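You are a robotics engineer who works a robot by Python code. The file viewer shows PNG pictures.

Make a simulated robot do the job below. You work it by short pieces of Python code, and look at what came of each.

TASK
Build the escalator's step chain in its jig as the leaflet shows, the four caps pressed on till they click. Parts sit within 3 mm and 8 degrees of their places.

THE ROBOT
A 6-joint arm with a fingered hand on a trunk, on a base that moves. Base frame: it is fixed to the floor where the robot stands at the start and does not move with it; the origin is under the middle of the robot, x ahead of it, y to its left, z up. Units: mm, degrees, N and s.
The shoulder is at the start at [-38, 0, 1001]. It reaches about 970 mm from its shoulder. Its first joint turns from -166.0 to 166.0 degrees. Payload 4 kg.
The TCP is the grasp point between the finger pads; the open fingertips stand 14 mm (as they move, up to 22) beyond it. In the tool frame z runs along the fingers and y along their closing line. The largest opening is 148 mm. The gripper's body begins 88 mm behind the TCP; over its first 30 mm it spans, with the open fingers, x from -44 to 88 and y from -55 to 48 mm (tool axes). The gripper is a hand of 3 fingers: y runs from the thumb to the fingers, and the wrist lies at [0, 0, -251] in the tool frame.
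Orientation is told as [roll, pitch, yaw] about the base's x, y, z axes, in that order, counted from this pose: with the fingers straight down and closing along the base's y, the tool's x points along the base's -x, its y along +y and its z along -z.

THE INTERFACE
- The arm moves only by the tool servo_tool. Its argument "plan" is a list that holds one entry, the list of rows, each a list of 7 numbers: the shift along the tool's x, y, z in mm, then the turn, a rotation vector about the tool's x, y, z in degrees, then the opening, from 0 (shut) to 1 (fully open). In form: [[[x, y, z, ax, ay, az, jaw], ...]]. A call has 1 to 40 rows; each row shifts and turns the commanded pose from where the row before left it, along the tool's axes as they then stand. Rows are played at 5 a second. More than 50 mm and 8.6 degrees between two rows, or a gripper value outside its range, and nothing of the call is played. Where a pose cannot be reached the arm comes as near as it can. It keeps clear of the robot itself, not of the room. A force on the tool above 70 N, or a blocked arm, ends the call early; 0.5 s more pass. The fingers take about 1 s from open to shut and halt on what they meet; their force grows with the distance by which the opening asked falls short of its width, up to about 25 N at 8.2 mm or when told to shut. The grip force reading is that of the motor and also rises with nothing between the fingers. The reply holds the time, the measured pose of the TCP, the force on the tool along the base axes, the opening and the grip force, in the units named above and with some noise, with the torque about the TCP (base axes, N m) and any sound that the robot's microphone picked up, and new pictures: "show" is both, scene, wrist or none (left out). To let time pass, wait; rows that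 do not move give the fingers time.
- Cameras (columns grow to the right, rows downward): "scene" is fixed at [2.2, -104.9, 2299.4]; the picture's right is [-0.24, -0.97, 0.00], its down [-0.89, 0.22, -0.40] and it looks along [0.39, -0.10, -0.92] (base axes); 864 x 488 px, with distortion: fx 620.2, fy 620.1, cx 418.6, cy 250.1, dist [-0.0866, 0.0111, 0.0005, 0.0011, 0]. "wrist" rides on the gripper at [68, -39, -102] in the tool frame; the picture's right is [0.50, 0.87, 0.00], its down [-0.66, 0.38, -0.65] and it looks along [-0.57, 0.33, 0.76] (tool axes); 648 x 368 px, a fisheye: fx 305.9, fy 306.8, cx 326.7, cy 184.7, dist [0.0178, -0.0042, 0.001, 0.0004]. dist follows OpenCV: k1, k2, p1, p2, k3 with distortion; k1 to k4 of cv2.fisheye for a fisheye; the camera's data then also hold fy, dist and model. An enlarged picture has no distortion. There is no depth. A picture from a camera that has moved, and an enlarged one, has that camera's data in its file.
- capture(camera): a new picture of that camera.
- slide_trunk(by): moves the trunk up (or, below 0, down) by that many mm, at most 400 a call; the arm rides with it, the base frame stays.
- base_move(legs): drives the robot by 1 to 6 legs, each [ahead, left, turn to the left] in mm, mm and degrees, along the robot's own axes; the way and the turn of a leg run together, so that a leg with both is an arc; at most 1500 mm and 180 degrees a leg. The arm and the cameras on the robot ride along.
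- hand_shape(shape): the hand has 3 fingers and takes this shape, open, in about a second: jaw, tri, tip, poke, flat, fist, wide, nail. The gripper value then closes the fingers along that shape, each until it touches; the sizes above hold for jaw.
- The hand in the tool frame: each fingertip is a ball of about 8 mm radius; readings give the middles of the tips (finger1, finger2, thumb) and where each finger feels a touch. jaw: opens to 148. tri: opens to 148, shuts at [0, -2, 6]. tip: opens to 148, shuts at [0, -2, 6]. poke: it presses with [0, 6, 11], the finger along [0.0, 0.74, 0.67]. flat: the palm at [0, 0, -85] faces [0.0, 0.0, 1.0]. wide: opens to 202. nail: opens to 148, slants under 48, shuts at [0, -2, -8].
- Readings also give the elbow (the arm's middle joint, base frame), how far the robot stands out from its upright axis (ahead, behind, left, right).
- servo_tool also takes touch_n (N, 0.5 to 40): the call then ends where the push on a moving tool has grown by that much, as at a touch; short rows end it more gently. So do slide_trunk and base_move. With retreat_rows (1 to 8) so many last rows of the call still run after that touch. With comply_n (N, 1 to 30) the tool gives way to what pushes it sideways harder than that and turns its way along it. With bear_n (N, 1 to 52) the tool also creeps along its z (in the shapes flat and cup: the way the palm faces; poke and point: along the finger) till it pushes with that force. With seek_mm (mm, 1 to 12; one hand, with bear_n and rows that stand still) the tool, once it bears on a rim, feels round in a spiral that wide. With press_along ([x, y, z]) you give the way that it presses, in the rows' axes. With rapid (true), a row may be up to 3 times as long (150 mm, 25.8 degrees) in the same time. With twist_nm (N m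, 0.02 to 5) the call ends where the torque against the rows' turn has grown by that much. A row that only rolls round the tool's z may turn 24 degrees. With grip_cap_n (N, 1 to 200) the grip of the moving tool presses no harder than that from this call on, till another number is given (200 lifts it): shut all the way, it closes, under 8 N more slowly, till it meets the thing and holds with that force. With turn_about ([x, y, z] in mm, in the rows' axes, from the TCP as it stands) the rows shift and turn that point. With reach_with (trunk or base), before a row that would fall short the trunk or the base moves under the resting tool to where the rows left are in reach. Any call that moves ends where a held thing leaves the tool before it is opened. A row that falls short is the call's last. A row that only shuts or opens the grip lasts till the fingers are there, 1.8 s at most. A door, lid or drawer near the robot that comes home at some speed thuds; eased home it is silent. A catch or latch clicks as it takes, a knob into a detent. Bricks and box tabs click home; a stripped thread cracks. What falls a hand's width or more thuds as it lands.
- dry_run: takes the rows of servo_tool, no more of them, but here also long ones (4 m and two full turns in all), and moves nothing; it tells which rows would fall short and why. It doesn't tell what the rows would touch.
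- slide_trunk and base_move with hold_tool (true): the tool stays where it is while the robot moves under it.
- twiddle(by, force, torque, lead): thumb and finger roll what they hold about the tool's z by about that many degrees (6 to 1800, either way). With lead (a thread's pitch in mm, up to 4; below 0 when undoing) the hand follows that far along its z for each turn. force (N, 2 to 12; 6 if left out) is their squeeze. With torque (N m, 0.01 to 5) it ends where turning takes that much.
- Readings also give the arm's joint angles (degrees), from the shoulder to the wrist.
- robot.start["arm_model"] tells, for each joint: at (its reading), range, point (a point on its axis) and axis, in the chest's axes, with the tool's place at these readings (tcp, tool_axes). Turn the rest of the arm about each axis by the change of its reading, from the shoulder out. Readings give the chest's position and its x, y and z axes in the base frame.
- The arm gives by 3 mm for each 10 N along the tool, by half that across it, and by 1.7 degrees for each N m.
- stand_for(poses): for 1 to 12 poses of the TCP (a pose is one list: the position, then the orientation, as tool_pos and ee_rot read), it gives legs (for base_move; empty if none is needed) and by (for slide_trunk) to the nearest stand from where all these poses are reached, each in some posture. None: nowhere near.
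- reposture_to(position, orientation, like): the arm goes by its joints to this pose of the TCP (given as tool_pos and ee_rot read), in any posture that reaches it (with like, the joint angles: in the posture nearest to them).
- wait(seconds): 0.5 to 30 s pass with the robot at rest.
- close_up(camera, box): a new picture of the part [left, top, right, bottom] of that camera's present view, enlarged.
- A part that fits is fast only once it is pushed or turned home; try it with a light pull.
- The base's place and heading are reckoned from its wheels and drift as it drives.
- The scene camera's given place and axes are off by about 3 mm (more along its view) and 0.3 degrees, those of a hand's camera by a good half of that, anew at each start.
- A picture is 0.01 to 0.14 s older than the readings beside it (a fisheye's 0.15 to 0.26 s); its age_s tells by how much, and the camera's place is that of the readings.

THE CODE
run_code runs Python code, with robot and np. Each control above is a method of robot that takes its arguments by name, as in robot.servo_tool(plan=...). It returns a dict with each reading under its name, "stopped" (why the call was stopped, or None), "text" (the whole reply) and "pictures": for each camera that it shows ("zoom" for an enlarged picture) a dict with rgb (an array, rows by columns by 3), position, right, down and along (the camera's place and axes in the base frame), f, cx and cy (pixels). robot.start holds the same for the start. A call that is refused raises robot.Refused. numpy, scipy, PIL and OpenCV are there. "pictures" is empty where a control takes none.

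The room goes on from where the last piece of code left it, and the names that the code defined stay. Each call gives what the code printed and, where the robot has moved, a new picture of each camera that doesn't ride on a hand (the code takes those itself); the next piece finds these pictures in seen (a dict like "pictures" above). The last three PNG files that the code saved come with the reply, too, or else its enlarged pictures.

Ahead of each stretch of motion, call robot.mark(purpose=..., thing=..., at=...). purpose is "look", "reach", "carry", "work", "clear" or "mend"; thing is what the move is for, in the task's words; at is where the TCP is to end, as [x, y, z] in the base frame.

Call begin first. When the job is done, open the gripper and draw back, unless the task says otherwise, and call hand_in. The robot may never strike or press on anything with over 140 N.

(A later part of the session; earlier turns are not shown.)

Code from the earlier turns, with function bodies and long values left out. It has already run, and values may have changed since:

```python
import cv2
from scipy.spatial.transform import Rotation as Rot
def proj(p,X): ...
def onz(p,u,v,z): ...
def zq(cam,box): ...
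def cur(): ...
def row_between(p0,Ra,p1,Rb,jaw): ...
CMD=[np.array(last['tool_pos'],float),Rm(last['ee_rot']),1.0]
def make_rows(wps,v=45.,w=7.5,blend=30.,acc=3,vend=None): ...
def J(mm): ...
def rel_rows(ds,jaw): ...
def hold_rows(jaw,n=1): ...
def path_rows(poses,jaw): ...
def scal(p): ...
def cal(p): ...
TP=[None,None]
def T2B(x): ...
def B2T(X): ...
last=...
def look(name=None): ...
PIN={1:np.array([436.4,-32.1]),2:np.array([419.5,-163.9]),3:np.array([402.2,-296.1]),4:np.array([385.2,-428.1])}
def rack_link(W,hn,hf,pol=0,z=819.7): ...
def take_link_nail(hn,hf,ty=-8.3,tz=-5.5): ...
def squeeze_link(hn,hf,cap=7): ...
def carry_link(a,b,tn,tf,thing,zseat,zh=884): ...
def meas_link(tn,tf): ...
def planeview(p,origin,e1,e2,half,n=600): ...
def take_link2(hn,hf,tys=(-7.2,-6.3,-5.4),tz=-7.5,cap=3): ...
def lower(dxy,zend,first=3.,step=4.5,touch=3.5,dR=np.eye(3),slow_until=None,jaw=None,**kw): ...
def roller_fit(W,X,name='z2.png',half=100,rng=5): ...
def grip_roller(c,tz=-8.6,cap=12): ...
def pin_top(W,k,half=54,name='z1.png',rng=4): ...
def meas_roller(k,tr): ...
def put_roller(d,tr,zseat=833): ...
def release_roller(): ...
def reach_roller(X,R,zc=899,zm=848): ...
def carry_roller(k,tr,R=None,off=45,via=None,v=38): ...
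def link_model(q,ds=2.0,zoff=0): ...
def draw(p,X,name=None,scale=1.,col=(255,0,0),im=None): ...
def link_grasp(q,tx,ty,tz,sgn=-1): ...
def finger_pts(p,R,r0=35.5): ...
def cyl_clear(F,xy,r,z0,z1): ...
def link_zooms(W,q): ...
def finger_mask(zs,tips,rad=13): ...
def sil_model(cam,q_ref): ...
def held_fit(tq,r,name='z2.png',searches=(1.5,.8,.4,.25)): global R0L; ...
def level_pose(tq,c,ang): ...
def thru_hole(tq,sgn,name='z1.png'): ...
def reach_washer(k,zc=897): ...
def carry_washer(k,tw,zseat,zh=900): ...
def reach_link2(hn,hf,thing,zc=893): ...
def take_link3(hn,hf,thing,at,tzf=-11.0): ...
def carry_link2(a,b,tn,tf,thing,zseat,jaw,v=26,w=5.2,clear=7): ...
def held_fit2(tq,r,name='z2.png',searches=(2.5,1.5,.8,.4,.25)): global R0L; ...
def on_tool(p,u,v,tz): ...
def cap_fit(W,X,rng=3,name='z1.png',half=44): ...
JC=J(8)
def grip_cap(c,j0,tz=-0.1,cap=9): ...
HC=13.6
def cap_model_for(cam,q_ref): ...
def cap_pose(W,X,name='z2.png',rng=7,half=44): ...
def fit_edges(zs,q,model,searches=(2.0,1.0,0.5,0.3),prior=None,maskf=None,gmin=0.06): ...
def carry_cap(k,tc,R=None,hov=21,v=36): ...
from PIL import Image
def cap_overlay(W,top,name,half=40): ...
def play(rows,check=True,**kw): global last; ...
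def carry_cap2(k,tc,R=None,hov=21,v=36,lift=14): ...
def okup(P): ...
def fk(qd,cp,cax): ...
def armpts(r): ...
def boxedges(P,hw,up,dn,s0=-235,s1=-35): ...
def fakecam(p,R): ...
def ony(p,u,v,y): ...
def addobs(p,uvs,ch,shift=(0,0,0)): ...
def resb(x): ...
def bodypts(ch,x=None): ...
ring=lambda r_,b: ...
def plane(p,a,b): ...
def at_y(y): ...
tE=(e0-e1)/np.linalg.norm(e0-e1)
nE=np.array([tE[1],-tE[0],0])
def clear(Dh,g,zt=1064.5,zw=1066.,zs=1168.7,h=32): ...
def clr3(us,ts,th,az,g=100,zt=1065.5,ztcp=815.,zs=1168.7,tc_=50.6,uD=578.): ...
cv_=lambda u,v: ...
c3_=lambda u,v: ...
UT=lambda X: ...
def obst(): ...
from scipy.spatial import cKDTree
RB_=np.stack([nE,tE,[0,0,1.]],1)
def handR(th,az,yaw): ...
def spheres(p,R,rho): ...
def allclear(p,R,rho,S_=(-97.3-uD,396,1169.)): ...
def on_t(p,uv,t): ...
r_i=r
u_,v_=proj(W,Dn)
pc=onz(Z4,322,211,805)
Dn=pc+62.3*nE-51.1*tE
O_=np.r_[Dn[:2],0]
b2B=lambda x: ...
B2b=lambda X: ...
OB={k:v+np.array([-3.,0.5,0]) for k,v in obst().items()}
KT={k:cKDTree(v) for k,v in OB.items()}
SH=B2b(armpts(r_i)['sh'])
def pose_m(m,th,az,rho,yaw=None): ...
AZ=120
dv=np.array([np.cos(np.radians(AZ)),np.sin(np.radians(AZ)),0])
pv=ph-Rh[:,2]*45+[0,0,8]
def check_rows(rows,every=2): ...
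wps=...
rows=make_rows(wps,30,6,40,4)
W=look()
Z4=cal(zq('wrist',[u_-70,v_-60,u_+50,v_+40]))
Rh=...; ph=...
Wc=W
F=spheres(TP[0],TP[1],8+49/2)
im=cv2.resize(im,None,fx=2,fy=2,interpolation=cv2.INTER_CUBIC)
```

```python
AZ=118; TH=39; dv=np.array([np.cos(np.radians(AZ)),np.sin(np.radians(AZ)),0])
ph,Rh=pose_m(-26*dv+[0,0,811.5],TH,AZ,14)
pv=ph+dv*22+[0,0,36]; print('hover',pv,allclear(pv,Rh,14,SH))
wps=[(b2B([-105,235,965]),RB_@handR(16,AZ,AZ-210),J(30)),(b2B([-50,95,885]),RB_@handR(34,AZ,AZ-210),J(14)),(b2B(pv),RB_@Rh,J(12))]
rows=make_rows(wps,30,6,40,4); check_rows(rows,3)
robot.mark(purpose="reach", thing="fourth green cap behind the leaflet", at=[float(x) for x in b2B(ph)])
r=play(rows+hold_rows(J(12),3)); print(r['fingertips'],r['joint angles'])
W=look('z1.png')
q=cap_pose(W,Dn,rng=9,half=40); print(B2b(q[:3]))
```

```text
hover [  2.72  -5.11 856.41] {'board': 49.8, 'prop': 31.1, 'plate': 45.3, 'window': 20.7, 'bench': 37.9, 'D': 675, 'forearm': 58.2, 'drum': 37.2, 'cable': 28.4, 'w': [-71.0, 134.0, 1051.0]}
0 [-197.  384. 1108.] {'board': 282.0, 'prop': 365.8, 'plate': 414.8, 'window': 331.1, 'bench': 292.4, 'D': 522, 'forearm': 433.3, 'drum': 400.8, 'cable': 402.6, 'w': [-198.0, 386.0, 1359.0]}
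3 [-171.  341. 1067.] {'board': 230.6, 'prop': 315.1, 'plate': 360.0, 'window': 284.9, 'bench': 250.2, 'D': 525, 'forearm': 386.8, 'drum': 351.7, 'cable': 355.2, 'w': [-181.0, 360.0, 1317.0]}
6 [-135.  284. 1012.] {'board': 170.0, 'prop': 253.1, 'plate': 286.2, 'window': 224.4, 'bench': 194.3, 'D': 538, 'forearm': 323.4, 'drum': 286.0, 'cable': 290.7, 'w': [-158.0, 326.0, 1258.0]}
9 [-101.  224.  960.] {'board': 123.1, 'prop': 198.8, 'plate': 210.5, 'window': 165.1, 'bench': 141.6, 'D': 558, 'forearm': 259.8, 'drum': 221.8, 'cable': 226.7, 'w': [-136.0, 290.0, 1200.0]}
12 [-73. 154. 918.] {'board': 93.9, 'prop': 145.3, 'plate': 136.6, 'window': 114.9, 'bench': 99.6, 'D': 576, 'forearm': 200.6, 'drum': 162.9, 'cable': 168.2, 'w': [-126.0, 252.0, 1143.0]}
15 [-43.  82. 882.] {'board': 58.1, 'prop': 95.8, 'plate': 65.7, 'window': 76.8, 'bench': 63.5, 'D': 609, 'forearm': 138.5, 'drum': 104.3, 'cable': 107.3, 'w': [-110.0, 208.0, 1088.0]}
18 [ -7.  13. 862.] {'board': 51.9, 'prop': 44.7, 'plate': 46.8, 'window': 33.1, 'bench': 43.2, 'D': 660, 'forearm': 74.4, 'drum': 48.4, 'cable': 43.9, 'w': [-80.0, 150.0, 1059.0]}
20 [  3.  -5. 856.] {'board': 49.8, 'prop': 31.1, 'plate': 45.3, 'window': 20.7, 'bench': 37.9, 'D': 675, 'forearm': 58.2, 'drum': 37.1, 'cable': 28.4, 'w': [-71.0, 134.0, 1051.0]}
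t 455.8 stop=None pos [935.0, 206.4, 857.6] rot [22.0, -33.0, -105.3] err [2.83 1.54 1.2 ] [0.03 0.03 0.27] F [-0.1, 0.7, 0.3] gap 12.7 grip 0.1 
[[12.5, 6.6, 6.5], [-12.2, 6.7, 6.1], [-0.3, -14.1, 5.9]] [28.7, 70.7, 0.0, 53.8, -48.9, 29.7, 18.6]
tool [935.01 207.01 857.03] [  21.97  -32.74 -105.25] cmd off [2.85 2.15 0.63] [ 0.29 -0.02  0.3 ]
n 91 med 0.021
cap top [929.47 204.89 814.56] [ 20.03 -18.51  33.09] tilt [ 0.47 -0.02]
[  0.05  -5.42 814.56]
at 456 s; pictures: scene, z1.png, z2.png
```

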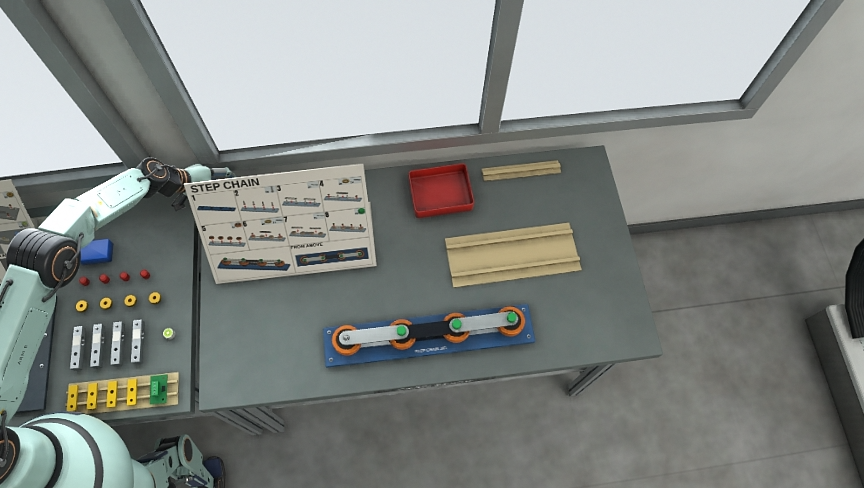

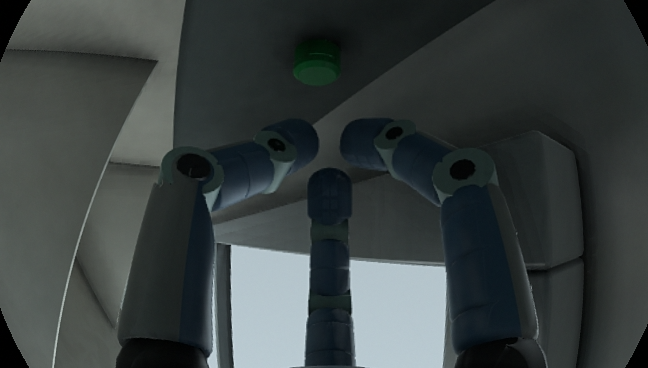

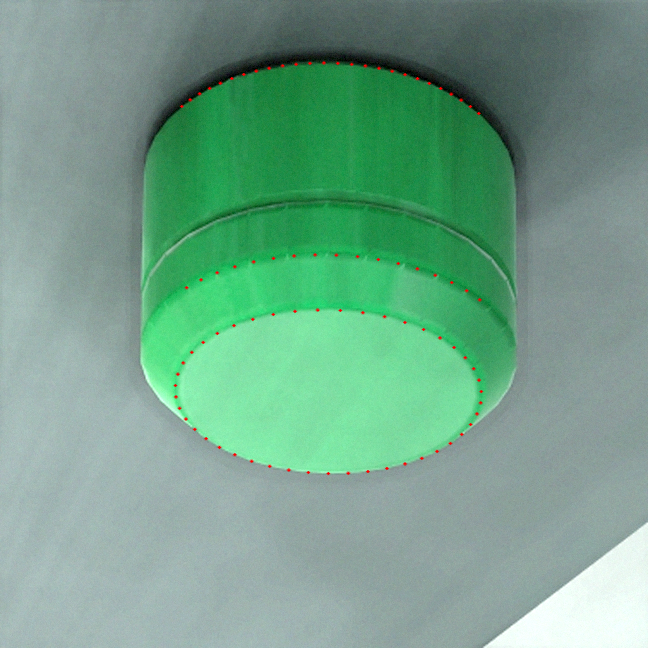

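```python
W_v=W; qD=q.copy()
Zw=cal(zq('wrist',[0,0,300,368])); im=np.clip((Zw['rgb']/255.)**0.5*255,0,255).astype(np.uint8); Image.fromarray(im).save('z2.png')
Zw2=cal(zq('wrist',[100,0,260,120])); im=np.clip((Zw2['rgb']/255.)**0.5*255,0,255).astype(np.uint8); Image.fromarray(im).save('z3.png')
Sx=scal(zq('scene',[110,130,254,211])); Image.fromarray(np.clip((Sx['rgb']/255.)**0.7*255,0,255).astype(np.uint8)).save('z1.png')
```

```text
at 456 s; pictures: z2.png, z3.png, z1.png
```

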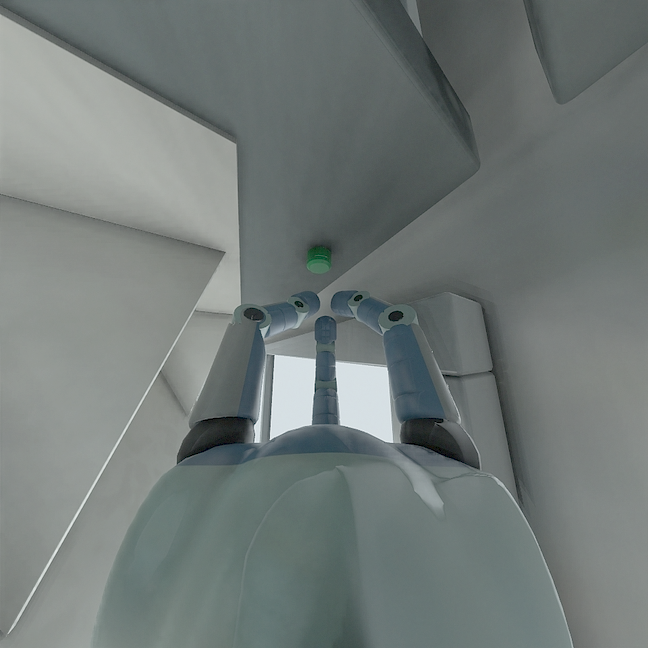

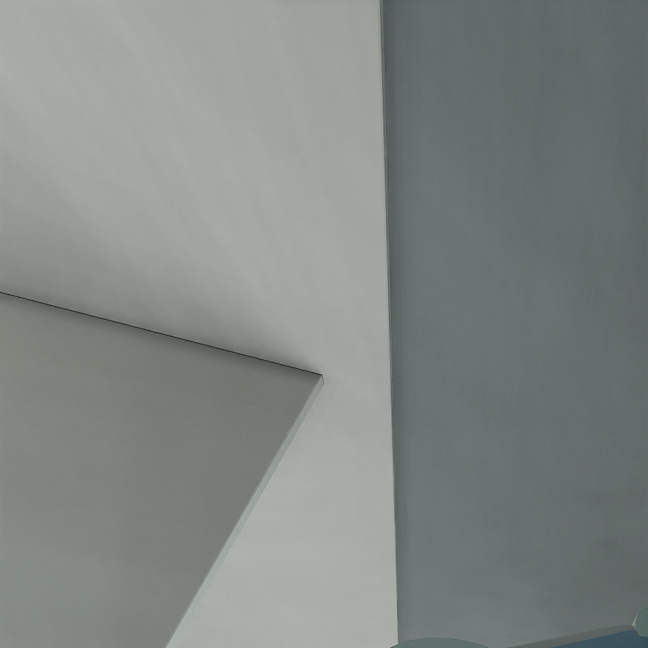

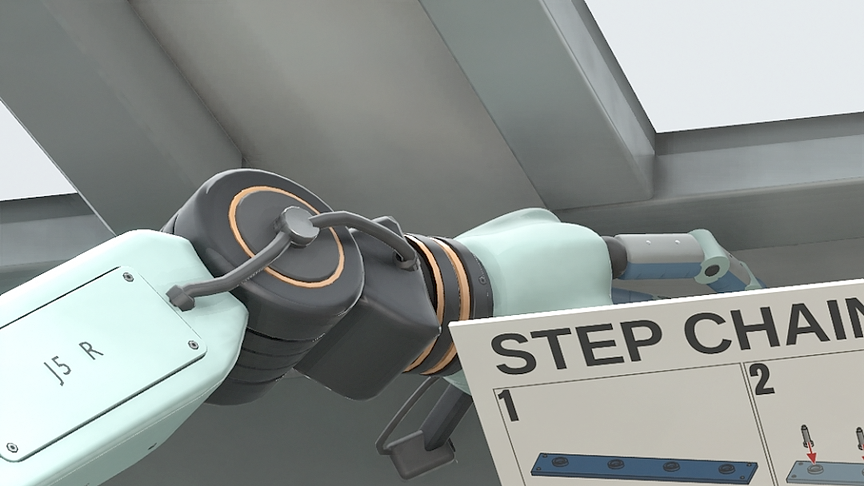

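```python
dz=qD[2]-815.6
for n,uv,z in (('plate corner',(237,143),805),('plate side',(0,15),805),('prop',(224,252),805),('bench corner',(479,166),801.8),('bench left',(352,0),801.8),('bench far',(400,231),801.8)):
    print(n,np.round(B2b(onz(Zw,*uv,z+dz))-np.r_[B2b(qD[:3])[:2],0],1))
# move the bench frame's origin to the cap as seen from close
O_=np.r_[qD[:2],0]; SH=B2b(armpts(last)['sh']); print(SH)
zb=801.8+dz
def cap_gap(p,R,rho,c=(0,0)):
    F=spheres(p,R,rho); F[:,3]=np.maximum(F[:,3],9.5); return cyl_clear(np.c_[F,np.arange(len(F))],c,11,zb,zb+13.6)
for s_ in (24,26,28):
    ph,Rh=pose_m(-s_*dv+[0,0,zb+9],TH,AZ,14.2); print(s_,ph,allclear(ph,Rh,14,SH),cap_gap(ph,Rh,14.2))
print(B2b(TP[0]))
```

```text
plate corner [-63.6  53.  804. ]
plate side [-115.7   52.2  804. ]
prop [-75.1 -30.9 804. ]
bench corner [ 37.6  95.9 800.8]
bench left [-37.8  94.8 800.8]
bench far [ 40.3  52.6 800.8]
[-684.48  396.96 1169.38]
24 [ 12.14 -22.84 818.74] {'board': 59.0, 'prop': 14.7, 'plate': 13.3, 'window': 16.1, 'bench': 0.3, 'D': 700, 'forearm': 46.4, 'drum': 36.9, 'cable': 21.7, 'w': [-62.0, 117.0, 1014.0]} (np.float64(5.2), np.float64(2.0))
26 [ 13.08 -24.61 818.74] {'board': 58.8, 'prop': 13.5, 'plate': 13.7, 'window': 15.3, 'bench': 0.3, 'D': 702, 'forearm': 45.3, 'drum': 36.2, 'cable': 20.7, 'w': [-61.0, 115.0, 1014.0]} (np.float64(6.6), np.float64(2.0))
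28 [ 14.02 -26.37 818.74] {'board': 58.6, 'prop': 12.3, 'plate': 14.1, 'window': 14.5, 'bench': 0.3, 'D': 703, 'forearm': 44.2, 'drum': 35.5, 'cable': 19.7, 'w': [-60.0, 113.0, 1014.0]} (np.float64(8.1), np.float64(38.0))
[  5.24   2.77 857.03]
at 456 s; pictures: none, as the robot has not moved
```

```python
ph,Rh=pose_m(-25*dv+[0,0,zb+10],TH,AZ,14.2)
Rk=CMD[1].copy()
robot.mark(purpose="reach", thing="fourth green cap, fingertips behind it", at=[float(x) for x in b2B(ph)])
p0=B2b(CMD[0])
pts=[p0+(ph+[0,0,17]-p0)*s+[0,0,4*np.sin(np.pi*s)] for s in np.linspace(0,1,9)[1:]]+[ph+[0,0,z] for z in (12.5,8,4.5,2,0)]
print([cap_gap(p,Rh,14.2)[0] for p in pts])
rows=path_rows([(b2B(p),Rk) for p in pts],J(12))+hold_rows(J(12),2)
r=play(rows,touch_n=3); print(r['fingertips'],r.get('touch'),r.get('mean force'))
W=look('z1.png')
q=cap_pose(W,qD[:3],rng=6,half=50); print(B2b(q[:3]))
print([np.round(B2b(T2B(f))-B2b(q[:3]),1) for f in r['fingertips']])
```

```text
[np.float64(23.4), np.float64(22.2), np.float64(20.5), np.float64(18.5), np.float64(16.4), np.float64(14.3), np.float64(12.7), np.float64(11.9), np.float64(9.1), np.float64(7.1), np.float64(6.2), np.float64(5.9), np.float64(5.9)]
t 459.0 stop=None pos [939.6, 178.5, 820.7] rot [22.0, -33.0, -105.3] err [ 0.49 -1.31  0.97] [0.03 0.03 0.27] F [-0.3, 0.3, -0.6] gap 12.7 grip 0.1 
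[[12.5, 6.6, 6.5], [-12.2, 6.7, 6.1], [-0.3, -14.1, 5.9]] None [-0.11, -0.04, -0.33]
tool [940.05 178.73 819.62] [  21.93  -32.87 -105.24] cmd off [ 0.94 -1.08 -0.11] [0.17 0.05 0.29]
n 88 med 0.02
cap top [929.8  204.36 815.15] [ 20.93 -12.36 -13.82] tilt [0.23 0.07]
[  0.39  -0.49 815.15]
[array([ 23. , -16.9,  -5.3]), array([ 20. , -37.2,   8.4]), array([  1.7, -28.6,  -4.4])]
at 459 s; pictures: scene, z1.png, z2.png
```

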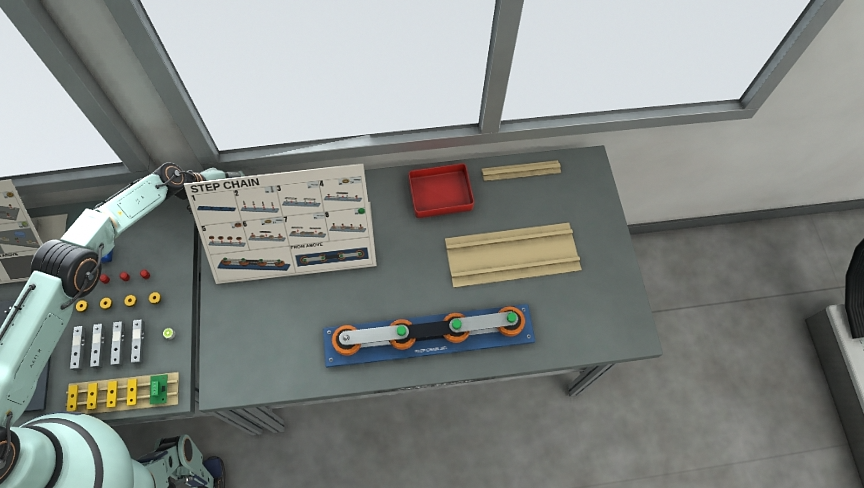

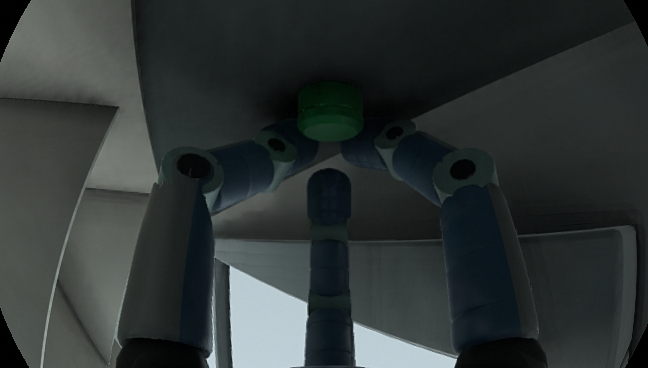

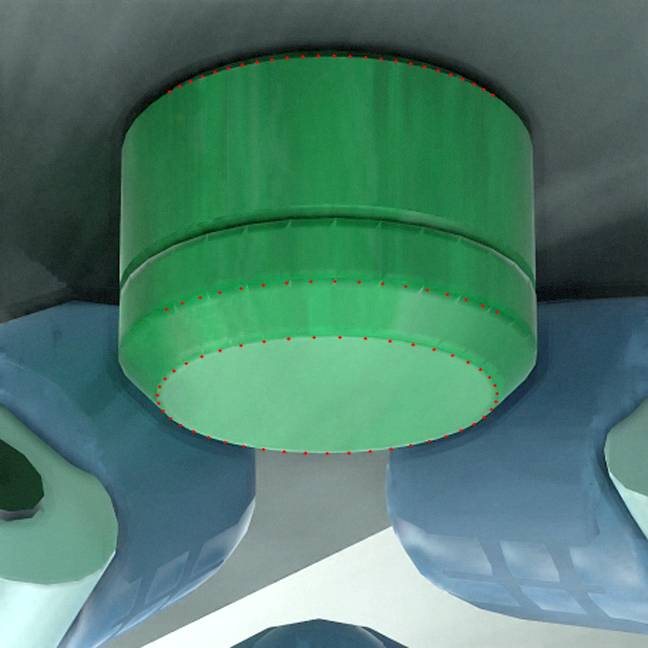

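```python
c0=B2b(q[:3]); ft=np.array([B2b(T2B(f)) for f in r['fingertips']]); m0=(ft[0]+ft[2])/2; print(m0-c0)
Rm_=RB_.T@TP[1]; mt=Rm_.T@(m0-B2b(TP[0])); print(mt)
cend=np.array([-37.,69.,0]); 
def rake_poses(th1,lead=16.5,n=16):
    m1=cend-lead*dv; m1[2]=m0[2]+1.0; out=[]
    ss=np.linspace(0,1,n+1)[1:]; ss=ss-np.sin(2*np.pi*ss)/(2*np.pi)*0.6
    for s in ss:
        th=TH+(th1-TH)*s; Rn=handR(th,AZ,AZ-210)@handR(TH,AZ,AZ-210).T
        m=m0+(m1-m0)*s; m[2]=m0[2]+min(1,s*4)*1.0
        out.append((m-Rn@Rm_@mt,Rn@Rm_,Rn))
    return out
for p,R,_ in rake_poses(24)[1::2]: print(np.round(p),allclear(p,R,14,SH))
pg=np.array([-37,69,817.5]); print('grip',allclear(pg,handR(9.5,112,112-210),17,SH),allclear(pg,handR(9.5,112,112-210),26,SH))
```

```text
[ 12.32 -22.8   -4.84]
[ 6.1  -3.75  6.2 ]
[ 11. -20. 820.] {'board': 57.1, 'prop': 16.3, 'plate': 14.7, 'window': 15.9, 'bench': 1.4, 'D': 700, 'forearm': 45.2, 'drum': 35.2, 'cable': 20.1, 'w': [-62.0, 116.0, 1018.0]}
[  7. -13. 820.] {'board': 56.0, 'prop': 21.4, 'plate': 14.8, 'window': 18.6, 'bench': 1.8, 'D': 696, 'forearm': 46.8, 'drum': 35.5, 'cable': 21.0, 'w': [-63.0, 118.0, 1022.0]}
[  1.  -1. 820.] {'board': 54.9, 'prop': 29.6, 'plate': 14.0, 'window': 23.4, 'bench': 2.2, 'D': 691, 'forearm': 50.0, 'drum': 36.7, 'cable': 23.0, 'w': [-66.0, 123.0, 1028.0]}
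[ -7.  13. 820.] {'board': 54.5, 'prop': 39.9, 'plate': 12.1, 'window': 32.5, 'bench': 2.2, 'D': 685, 'forearm': 54.8, 'drum': 39.1, 'cable': 26.0, 'w': [-69.0, 128.0, 1035.0]}
[-15.  28. 820.] {'board': 55.1, 'prop': 51.0, 'plate': 9.4, 'window': 44.0, 'bench': 2.2, 'D': 680, 'forearm': 60.0, 'drum': 42.0, 'cable': 29.6, 'w': [-71.0, 133.0, 1041.0]}
[-21.  39. 820.] {'board': 56.1, 'prop': 61.2, 'plate': 6.6, 'window': 50.1, 'bench': 2.2, 'D': 676, 'forearm': 64.2, 'drum': 44.7, 'cable': 32.5, 'w': [-74.0, 137.0, 1045.0]}
[-25.  47. 820.] {'board': 56.9, 'prop': 67.6, 'plate': 5.7, 'window': 53.6, 'bench': 2.2, 'D': 673, 'forearm': 67.0, 'drum': 46.6, 'cable': 34.4, 'w': [-75.0, 139.0, 1048.0]}
[-27.  51. 820.] {'board': 57.5, 'prop': 68.6, 'plate': 5.2, 'window': 55.5, 'bench': 2.2, 'D': 672, 'forearm': 68.6, 'drum': 47.7, 'cable': 35.5, 'w': [-76.0, 140.0, 1049.0]}
grip {'board': 44.1, 'prop': 63.5, 'plate': 13.9, 'window': 50.6, 'bench': 0.9, 'D': 703, 'forearm': 42.3, 'drum': 29.0, 'cable': 15.0, 'w': [-53.0, 107.0, 1065.0]} {'board': 44.1, 'prop': 62.1, 'plate': 13.1, 'window': 50.6, 'bench': 0.1, 'D': 703, 'forearm': 42.3, 'drum': 29.0, 'cable': 15.0, 'w': [-53.0, 107.0, 1065.0]}
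at 459 s; pictures: none, as the robot has not moved
```

```python
cend=np.array([-39.,69.,0])
RP=rake_poses(21,lead=16.,n=18)
print([allclear(p,R,14,SH)['plate'] for p,R,_ in RP])
poses=[(b2B(p),RB_@Rn@RB_.T@Rk) for p,R,Rn in RP]
robot.mark(purpose="carry", thing="fourth green cap, slide it out from behind the leaflet", at=[float(x) for x in poses[-1][0]])
r=play(path_rows(poses,J(12))+hold_rows(J(12),2),touch_n=4); print(r['fingertips'],r.get('touch'),r.get('mean force'))
W=look('z1.png')
q=cap_pose(W,b2B(cend+[0,0,815.4]),rng=9,half=50); print(B2b(q[:3]))
print([np.round(B2b(T2B(f))-B2b(q[:3]),1) for f in r['fingertips']])
Zw=cal(zq('wrist',[0,0,300,368])); im=np.clip((Zw['rgb']/255.)**0.5*255,0,255).astype(np.uint8); Image.fromarray(im).save('z3.png')
```

```text
[14.8, 14.8, 14.9, 15.1, 14.8, 14.5, 14.0, 12.9, 12.1, 10.7, 9.7, 8.0, 6.9, 6.3, 6.0, 5.7, 5.3, 5.2]
t 463.8 stop=None pos [907.1, 259.5, 820.1] rot [11.0, -18.1, -100.4] err [0.42 0.43 0.46] [-0.04 -0.12  0.36] F [0.0, 0.4, -0.6] gap 12.8 grip 0.0 
[[12.5, 6.6, 6.5], [-12.2, 6.7, 6.1], [-0.3, -14.1, 5.9]] None [-0.03, -0.38, 0.19]
tool [905.08 258.4  819.01] [  10.9   -17.98 -100.42] cmd off [-1.61 -0.67 -0.63] [ 0.09 -0.05  0.31]
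n 91 med 0.015
cap top [897.65 276.2  815.11] [ 16.57 -10.09  -3.25] tilt [0.4  0.05]
[-40.26  66.91 815.11]
[array([17.9, -6.9, -4.8]), array([ 16.5, -30.3,   3.2]), array([ -3.3, -18.9,  -4.1])]
at 464 s; pictures: scene, z1.png, z2.png, z3.png
```

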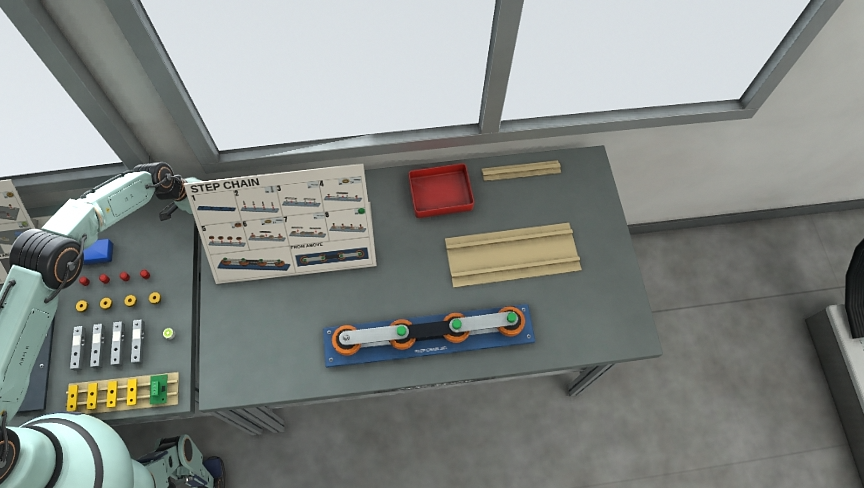

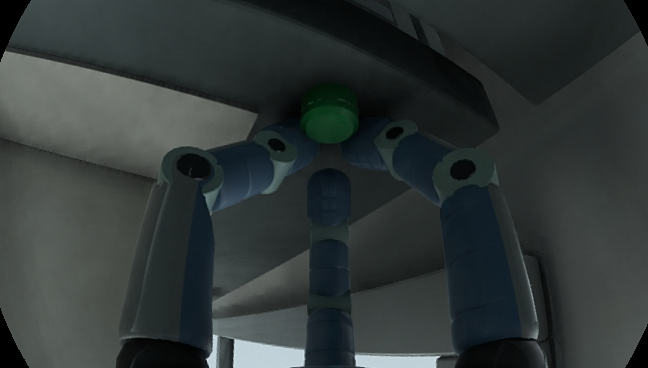

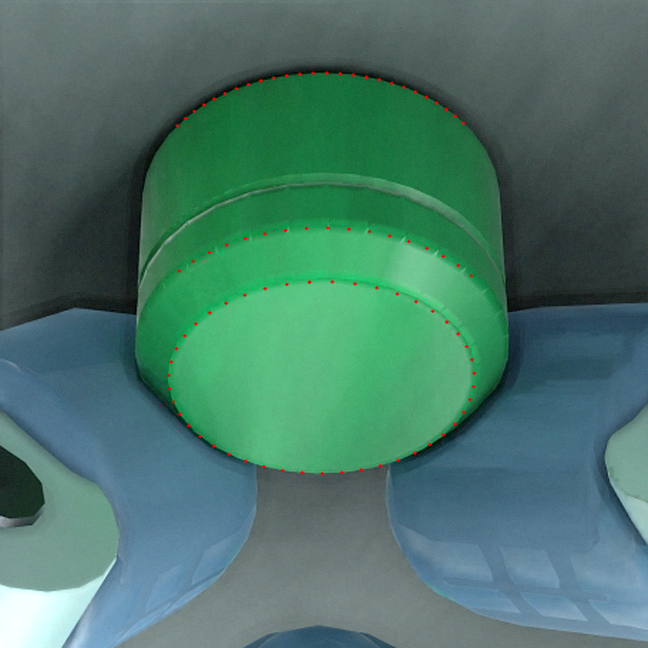

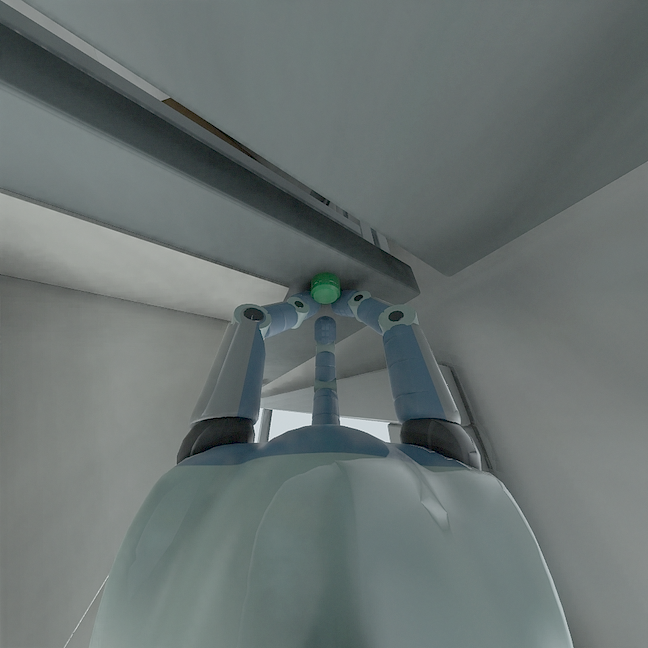

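```python
cD=B2b(q[:3]); THg,AZg=8.5,116
Rcur=RB_.T@TP[1]; Rk=CMD[1].copy(); p0=B2b(TP[0])
Rg=handR(THg,AZg,AZ-210)
dR=Rg@handR(21,AZ,AZ-210).T; rv=Rot.from_matrix(dR).as_rotvec()
Rfin=dR@Rcur
# TCP such that the fingertips' centre is on the cap's axis, low pair 13 mm over the bench
def grip_tcp(c,R,hlow,rho=17):
    cen=np.array([0,0,5.8]); low=(R@np.array([rho/2*.866,-rho/4,5.8]))[2]
    p=c-R@cen; p[2]=c[2]-13.6+hlow-low; return p
pg=grip_tcp(cD,Rfin,13.5); print(pg,allclear(pg,Rfin,28,SH))
steps=[(-0.08,3,0.0,24),(-0.05,7,0.1,40),(0.2,8,0.3,44),(0.55,7,0.58,44),(0.85,4,0.84,44),(1,0,1,42)]
rows=[]; pp,Rp=CMD[0].copy(),Rk
for s,up,sr,jw in steps:
    p=p0+(pg-p0)*s+[0,0,up]; Rn=Rot.from_rotvec(rv*sr).as_matrix()
    print(np.round(p),cyl_clear(np.c_[spheres(p,Rn@Rcur,8+jw/2),np.zeros(60)],cD[:2],11,801.6,815.2)[0],{k:v for k,v in allclear(p,Rn@Rcur,8+jw/2,SH).items() if k in('plate','bench','D','cable','drum')})
    Pn,Rn_=b2B(p),RB_@Rn@RB_.T@Rk; rows.append(row_between(pp,Rp,Pn,Rn_,J(jw))); pp,Rp=Pn,Rn_
print(robot.dry_run(plan=[rows])['text'])
```

```text
[-40.65  67.67 821.99] {'board': 34.9, 'prop': 64.5, 'plate': 11.2, 'window': 54.1, 'bench': 4.6, 'D': 701, 'forearm': 35.4, 'drum': 20.7, 'cable': 6.7, 'w': [-57.0, 100.0, 1070.0]}
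[-30.  49. 822.] 2.6 {'plate': 4.0, 'bench': 3.2, 'D': 678, 'drum': 37.8, 'cable': 24.7}
[-30.  49. 826.] 6.4 {'plate': 4.1, 'bench': 6.1, 'D': 681, 'drum': 34.6, 'cable': 21.2}
[-33.  54. 828.] 7.0 {'plate': 5.0, 'bench': 8.1, 'D': 684, 'drum': 31.6, 'cable': 17.8}
[-36.  60. 828.] 7.7 {'plate': 8.0, 'bench': 8.9, 'D': 690, 'drum': 27.3, 'cable': 13.3}
[-39.  65. 826.] 9.5 {'plate': 10.6, 'bench': 7.6, 'D': 696, 'drum': 23.3, 'cable': 9.3}
[-41.  68. 822.] 9.9 {'plate': 11.1, 'bench': 4.6, 'D': 701, 'drum': 20.7, 'cable': 6.7}
every row is in reach
fingertips at the last pose, as now bent (base frame): [[907.0, 288.0, 815.0], [903.0, 265.0, 819.0], [884.0, 279.0, 816.0]]
at 464 s; pictures: scene
```

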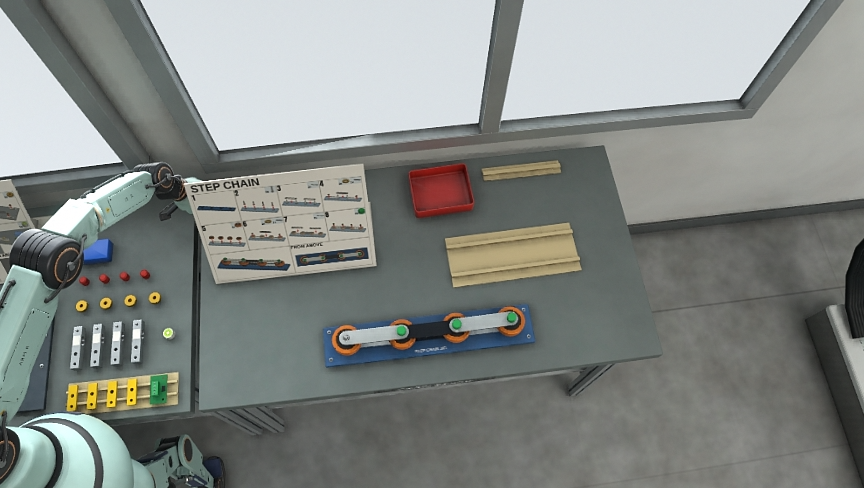

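```python
THg,AZg=9.,110
Rg=handR(THg,AZg,AZ-210); dR=Rg@handR(21,AZ,AZ-210).T; rv=Rot.from_matrix(dR).as_rotvec(); Rfin=dR@Rcur
pg=grip_tcp(cD,Rfin,13.5); print(pg,allclear(pg,Rfin,28,SH))
rows=[]; pp,Rp=CMD[0].copy(),Rk
for s,up,sr,jw in steps:
    p=p0+(pg-p0)*s+[0,0,up]; Rn=Rot.from_rotvec(rv*sr).as_matrix()
    Pn,Rn_=b2B(p),RB_@Rn@RB_.T@Rk; rows.append(row_between(pp,Rp,Pn,Rn_,J(jw))); pp,Rp=Pn,Rn_
robot.mark(purpose="reach", thing="fourth green cap", at=[float(x) for x in b2B(pg-[0,0,5.5])])
r=play(rows+hold_rows(J(42),2)); print(r['fingertips'],r.get('touch'),r.get('mean force'))
W=look('z1.png')
q=cap_pose(W,b2B(cD),rng=6,half=50); print(B2b(q[:3]))
print([np.round(B2b(T2B(f))-B2b(q[:3]),1) for f in r['fingertips']])
Sx=scal(zq('scene',[110,130,254,211])); Image.fromarray(np.clip((Sx['rgb']/255.)**0.7*255,0,255).astype(np.uint8)).save('z3.png')
```

```text
[-40.58  67.75 822.05] {'board': 38.7, 'prop': 65.2, 'plate': 11.4, 'window': 53.1, 'bench': 4.2, 'D': 702, 'forearm': 38.7, 'drum': 24.8, 'cable': 10.8, 'w': [-55.0, 104.0, 1070.0]}
t 465.5 stop=None pos [898.6, 278.5, 822.9] rot [3.2, -8.0, -98.6] err [1.17 1.43 0.85] [0.37 0.14 0.6 ] F [-0.5, -0.2, 0.2] gap 42.5 grip 0.0 
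[[25.4, 13.8, 6.5], [-25.5, 14.5, 5.6], [-0.3, -28.9, 6.4]] None [0.66, -0.41, 0.45]
tool [898.78 278.27 823.03] [  3.2   -8.05 -98.73] cmd off [1.36 1.2  0.98] [0.31 0.15 0.47]
n 90 med 0.029
cap top [898.12 276.96 815.3 ] [-0.3 -0.9  7.8] tilt [0.94 0.3 ]
[-39.89  67.72 815.3 ]
[array([15.4, 25.3, -1.5]), array([ 14.5, -25. ,   6.6]), array([-28. ,   0.8,  -0.2])]
at 466 s; pictures: scene, z1.png, z2.png, z3.png
```

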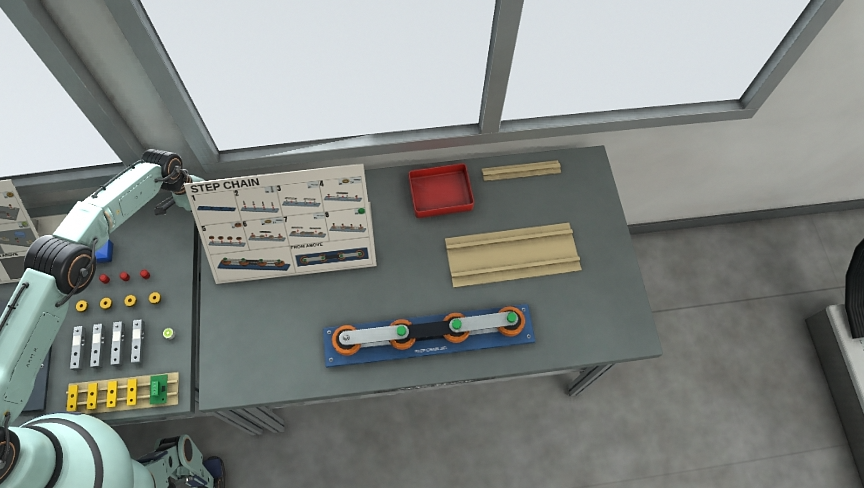

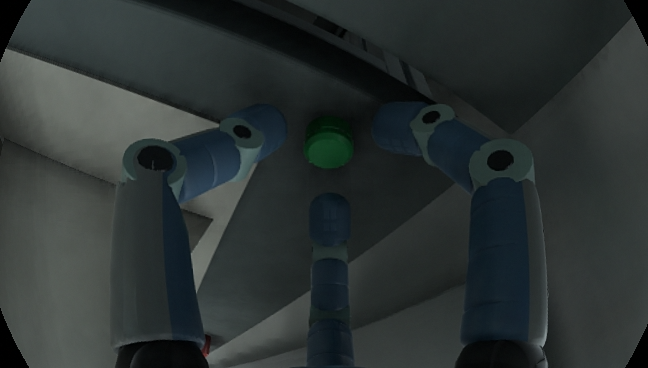

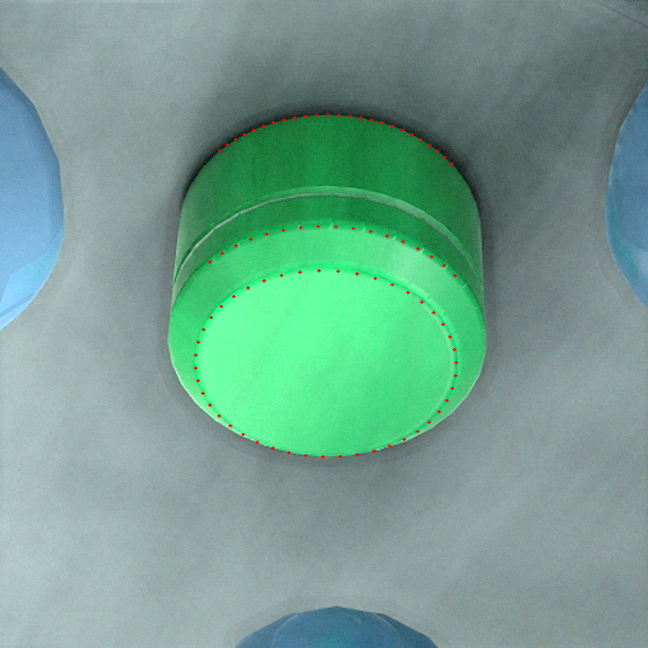

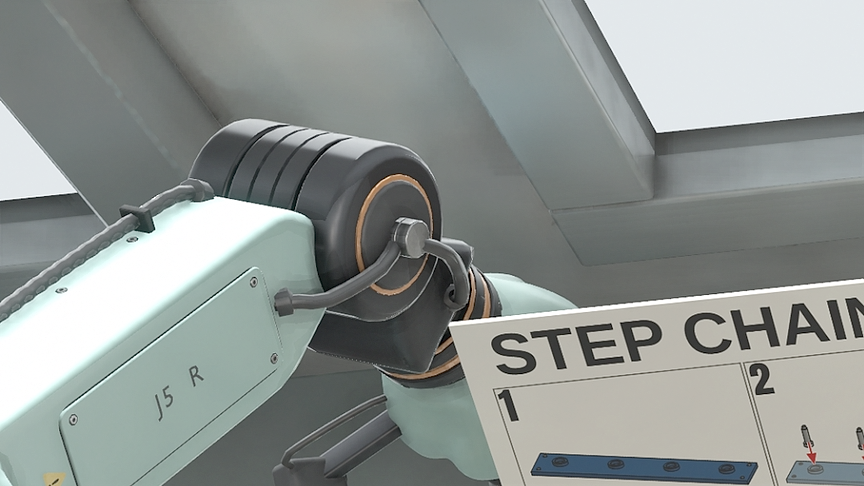

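```python
dxy=RB_@np.array([-0.6,-0.4,0])
rows=rel_rows([dxy+[0,0,-2.6]],J(36))+rel_rows([[0,0,-2.2]],J(30))+rel_rows([[0,0,-1.4]],J(27))+hold_rows(JC,4)
r=play(rows,grip_cap_n=7); print(r['fingertips'],r.get('touch'),r.get('mean force'))
W=look('z1.png')
q=cap_pose(W,q[:3],rng=6,half=50); print(B2b(q[:3])); tc=B2T(q[:3])
print([np.round(B2b(T2B(f))-B2b(q[:3]),1) for f in r['fingertips']])
```

```text
t 467.4 stop=None pos [898.5, 277.5, 817.0] rot [3.2, -8.0, -98.6] err [ 0.36 -0.44  0.17] [0.37 0.14 0.6 ] F [-0.2, -0.3, 1.1] gap 19.8 grip 6.5 
[[15.2, 9.3, 5.6], [-13.8, 8.6, 4.4], [0.3, -16.6, 5.0]] [[10.1, 6.2, 6.3], [-8.4, 6.1, 5.7], [2.0, -9.9, 6.6]] [0.25, 0.32, 0.61]
tool [895.85 277.7  815.82] [  3.27  -7.94 -98.59] cmd off [-2.29 -0.24 -1.01] [0.41 0.06 0.62]
n 90 med 0.039
cap top [896.26 277.36 815.35] [-0.21  0.43  0.53] tilt [-1.29  0.6 ]
[-41.77  67.89 815.35]
[array([ 9.6, 14.4, -6.6]), array([  8. , -14.2,  -1.5]), array([-16.7,   0.2,  -5.5])]
at 467 s; pictures: scene, z1.png, z2.png
```

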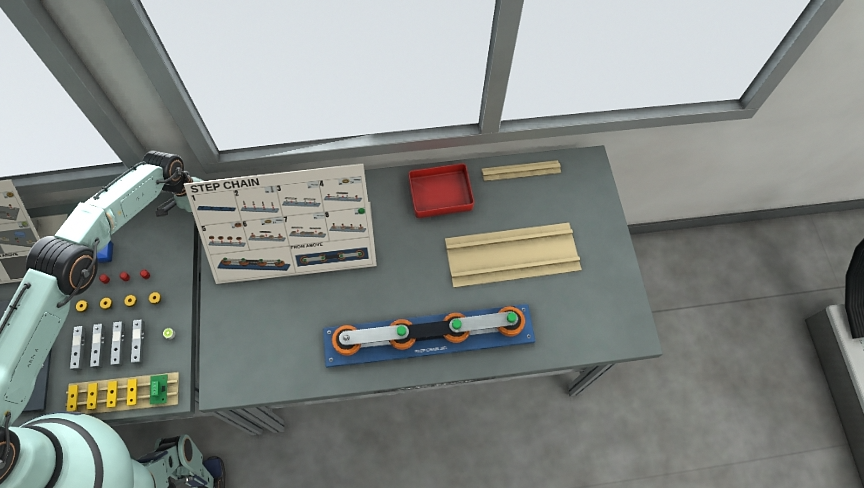

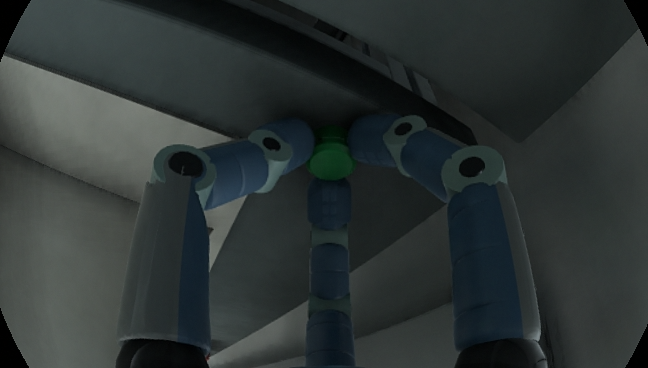

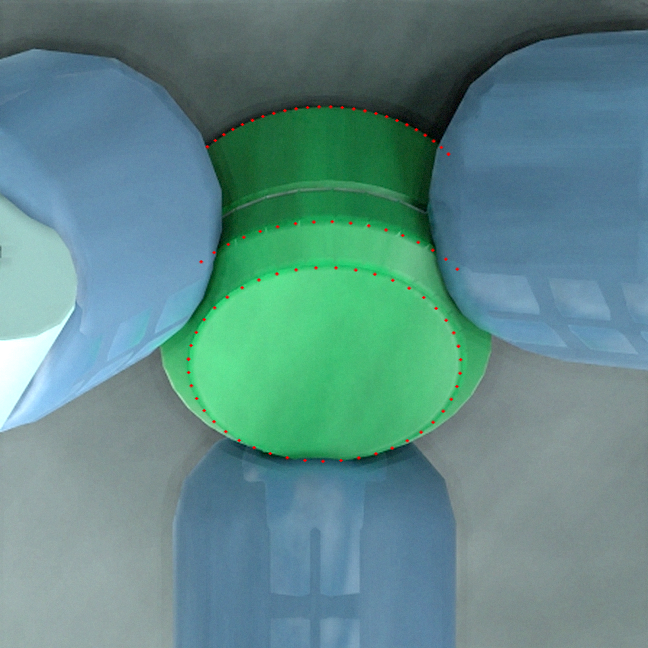

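```python
robot.mark(purpose="carry", thing="fourth green cap to pin 1", at=[443.,-22.,882.])
r=play(rel_rows([[0,0,2],[0,0,3],[0,0,2]],JC)+hold_rows(JC,3)); print(r['fingertips'],r.get('touch'),r.get('mean force'))
W=look('z1.png')
q=cap_pose(W,T2B(tc),rng=5,half=50); print(B2b(q[:3]),'moved in hand',B2T(q[:3])-tc); tc=B2T(q[:3])
```

```text
t 468.7 stop=None pos [898.2, 278.5, 823.7] rot [3.2, -8.0, -98.6] err [2.35 0.79 0.88] [0.37 0.14 0.6 ] F [-0.2, 0.4, -0.2] gap 19.8 grip 6.9 
[[15.2, 9.3, 5.6], [-13.8, 8.6, 4.4], [0.3, -16.6, 5.0]] [[10.0, 6.2, 5.8], [-8.4, 5.7, 6.9], [1.2, -9.1, 6.4]] [-0.04, -0.16, 0.28]
tool [897.48 277.85 823.07] [  3.24  -7.92 -98.61] cmd off [1.62 0.14 0.25] [0.44 0.09 0.6 ]
n 90 med 0.039
cap top [897.93 277.52 822.56] [-0.18  0.47  0.57] tilt [-1.55  0.91]
[-40.14  68.26 822.56] moved in hand [0.04 0.04 0.04]
at 469 s; pictures: scene, z1.png, z2.png
```

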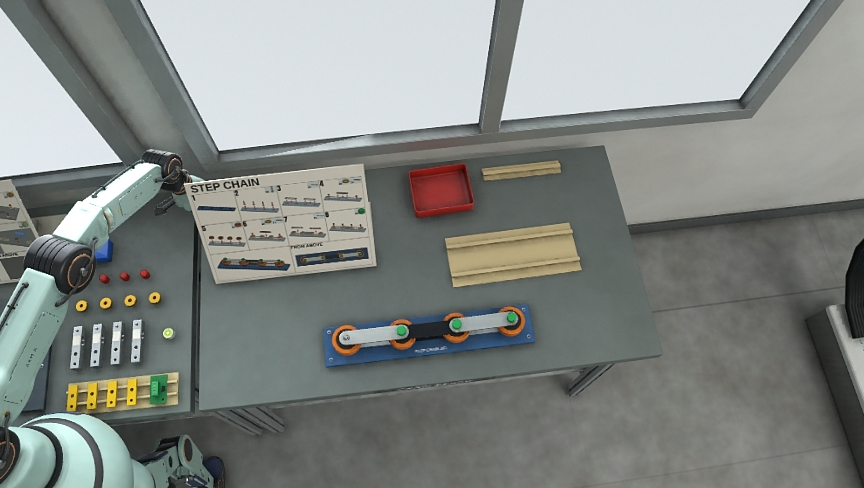

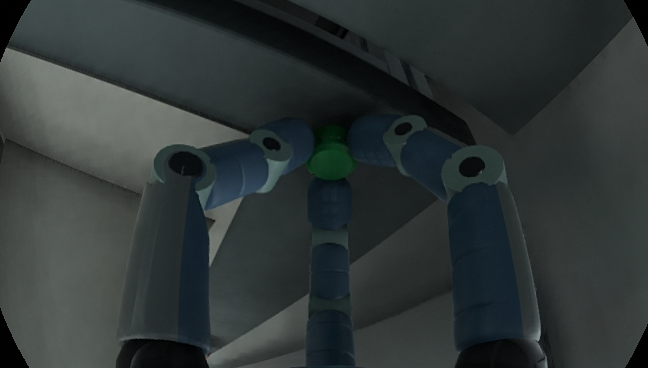

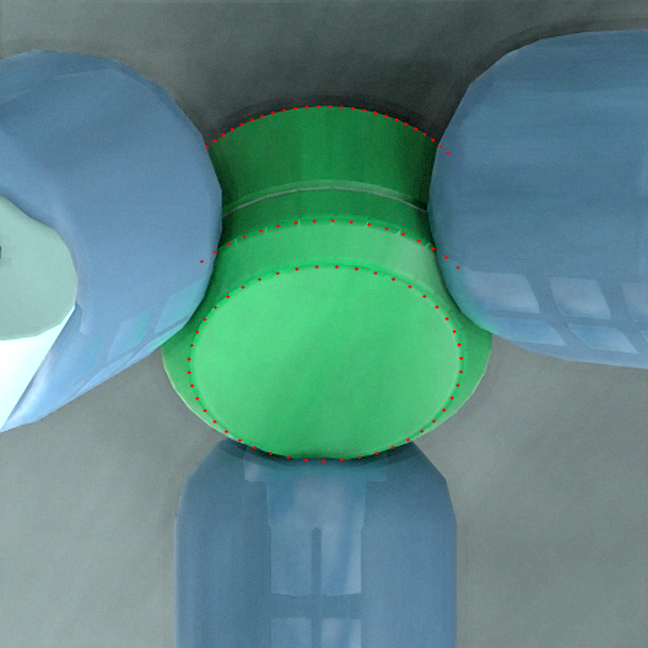

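```python
PIN[1]=np.array([441.,-21.]); R=CMD[1]
tgt=np.r_[PIN[1],877.4+21+HC]-TP[1]@tc
wps=[(b2B([-46,92,843]),R,JC),(b2B([-110,150,872]),R,JC),(b2B([-290,150,900]),R,JC),(b2B([-410,-60,924]),R,JC),(tgt+[4,14,10],R,JC),(tgt,R,JC)]
rows=make_rows(wps,34,7,45,5)
OB['front']=np.array([[a,t,806] for a in np.arange(-255,-59,8.) for t in np.arange(52,-369,-8.)]); KT['front']=cKDTree(OB['front'])
p,Rr=CMD[0].copy(),CMD[1].copy()
for i,row in enumerate(rows):
    p=p+Rr@np.array(row[:3]); c_=allclear(B2b(p),RB_.T@Rr,17,SH)
    if i<14 or i%3==0: print(i,np.round(B2b(p)),{k:c_[k] for k in('board','front','D','forearm','drum','cable')})
print(len(rows),robot.dry_run(plan=[rows])['text'])
```

```text
0 [-42.  74. 827.] {'board': 40.9, 'front': 18.4, 'D': 698, 'forearm': 44.7, 'drum': 29.6, 'cable': 15.6}
1 [-44.  84. 836.] {'board': 45.2, 'front': 31.3, 'D': 690, 'forearm': 54.7, 'drum': 36.6, 'cable': 22.9}
2 [-53.  98. 846.] {'board': 51.3, 'front': 43.2, 'D': 676, 'forearm': 70.9, 'drum': 45.5, 'cable': 35.8}
3 [-72. 115. 855.] {'board': 49.3, 'front': 58.0, 'D': 651, 'forearm': 93.8, 'drum': 56.7, 'cable': 54.1}
4 [-96. 135. 865.] {'board': 53.9, 'front': 78.8, 'D': 620, 'forearm': 123.2, 'drum': 75.5, 'cable': 79.9}
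5 [-125.  146.  873.] {'board': 58.0, 'front': 92.7, 'D': 589, 'forearm': 149.1, 'drum': 93.3, 'cable': 103.3}
6 [-156.  150.  879.] {'board': 53.9, 'front': 99.7, 'D': 557, 'forearm': 170.5, 'drum': 110.8, 'cable': 125.5}
7 [-190.  150.  884.] {'board': 39.7, 'front': 103.5, 'D': 526, 'forearm': 190.0, 'drum': 132.0, 'cable': 150.1}
8 [-223.  150.  890.] {'board': 41.3, 'front': 107.3, 'D': 496, 'forearm': 211.8, 'drum': 157.7, 'cable': 177.6}
9 [-257.  149.  895.] {'board': 57.8, 'front': 110.7, 'D': 466, 'forearm': 235.4, 'drum': 185.1, 'cable': 206.3}
10 [-285.  140.  899.] {'board': 73.8, 'front': 110.0, 'D': 445, 'forearm': 253.9, 'drum': 207.1, 'cable': 229.4}
11 [-307.  120.  903.] {'board': 85.4, 'front': 108.4, 'D': 437, 'forearm': 265.0, 'drum': 219.5, 'cable': 241.5}
12 [-324.   91.  907.] {'board': 94.3, 'front': 109.4, 'D': 440, 'forearm': 266.8, 'drum': 219.1, 'cable': 240.6}
13 [-340.   62.  910.] {'board': 110.0, 'front': 117.4, 'D': 445, 'forearm': 271.9, 'drum': 220.7, 'cable': 238.7}
15 [-374.    3.  917.] {'board': 135.7, 'front': 142.5, 'D': 464, 'forearm': 294.5, 'drum': 242.1, 'cable': 251.6}
18 [-416.  -88.  924.] {'board': 175.4, 'front': 177.2, 'D': 516, 'forearm': 330.1, 'drum': 280.9, 'cable': 286.0}
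21 [-438. -187.  923.] {'board': 194.3, 'front': 194.1, 'D': 595, 'forearm': 340.1, 'drum': 299.8, 'cable': 301.9}
24 [-455. -266.  922.] {'board': 218.2, 'front': 207.5, 'D': 662, 'forearm': 348.8, 'drum': 323.4, 'cable': 318.3}
27 every row is in reach
fingertips at the last pose, as now bent (base frame): [[454.0, -11.0, 905.0], [448.0, -40.0, 910.0], [427.0, -22.0, 906.0]]
at 469 s; pictures: scene
```

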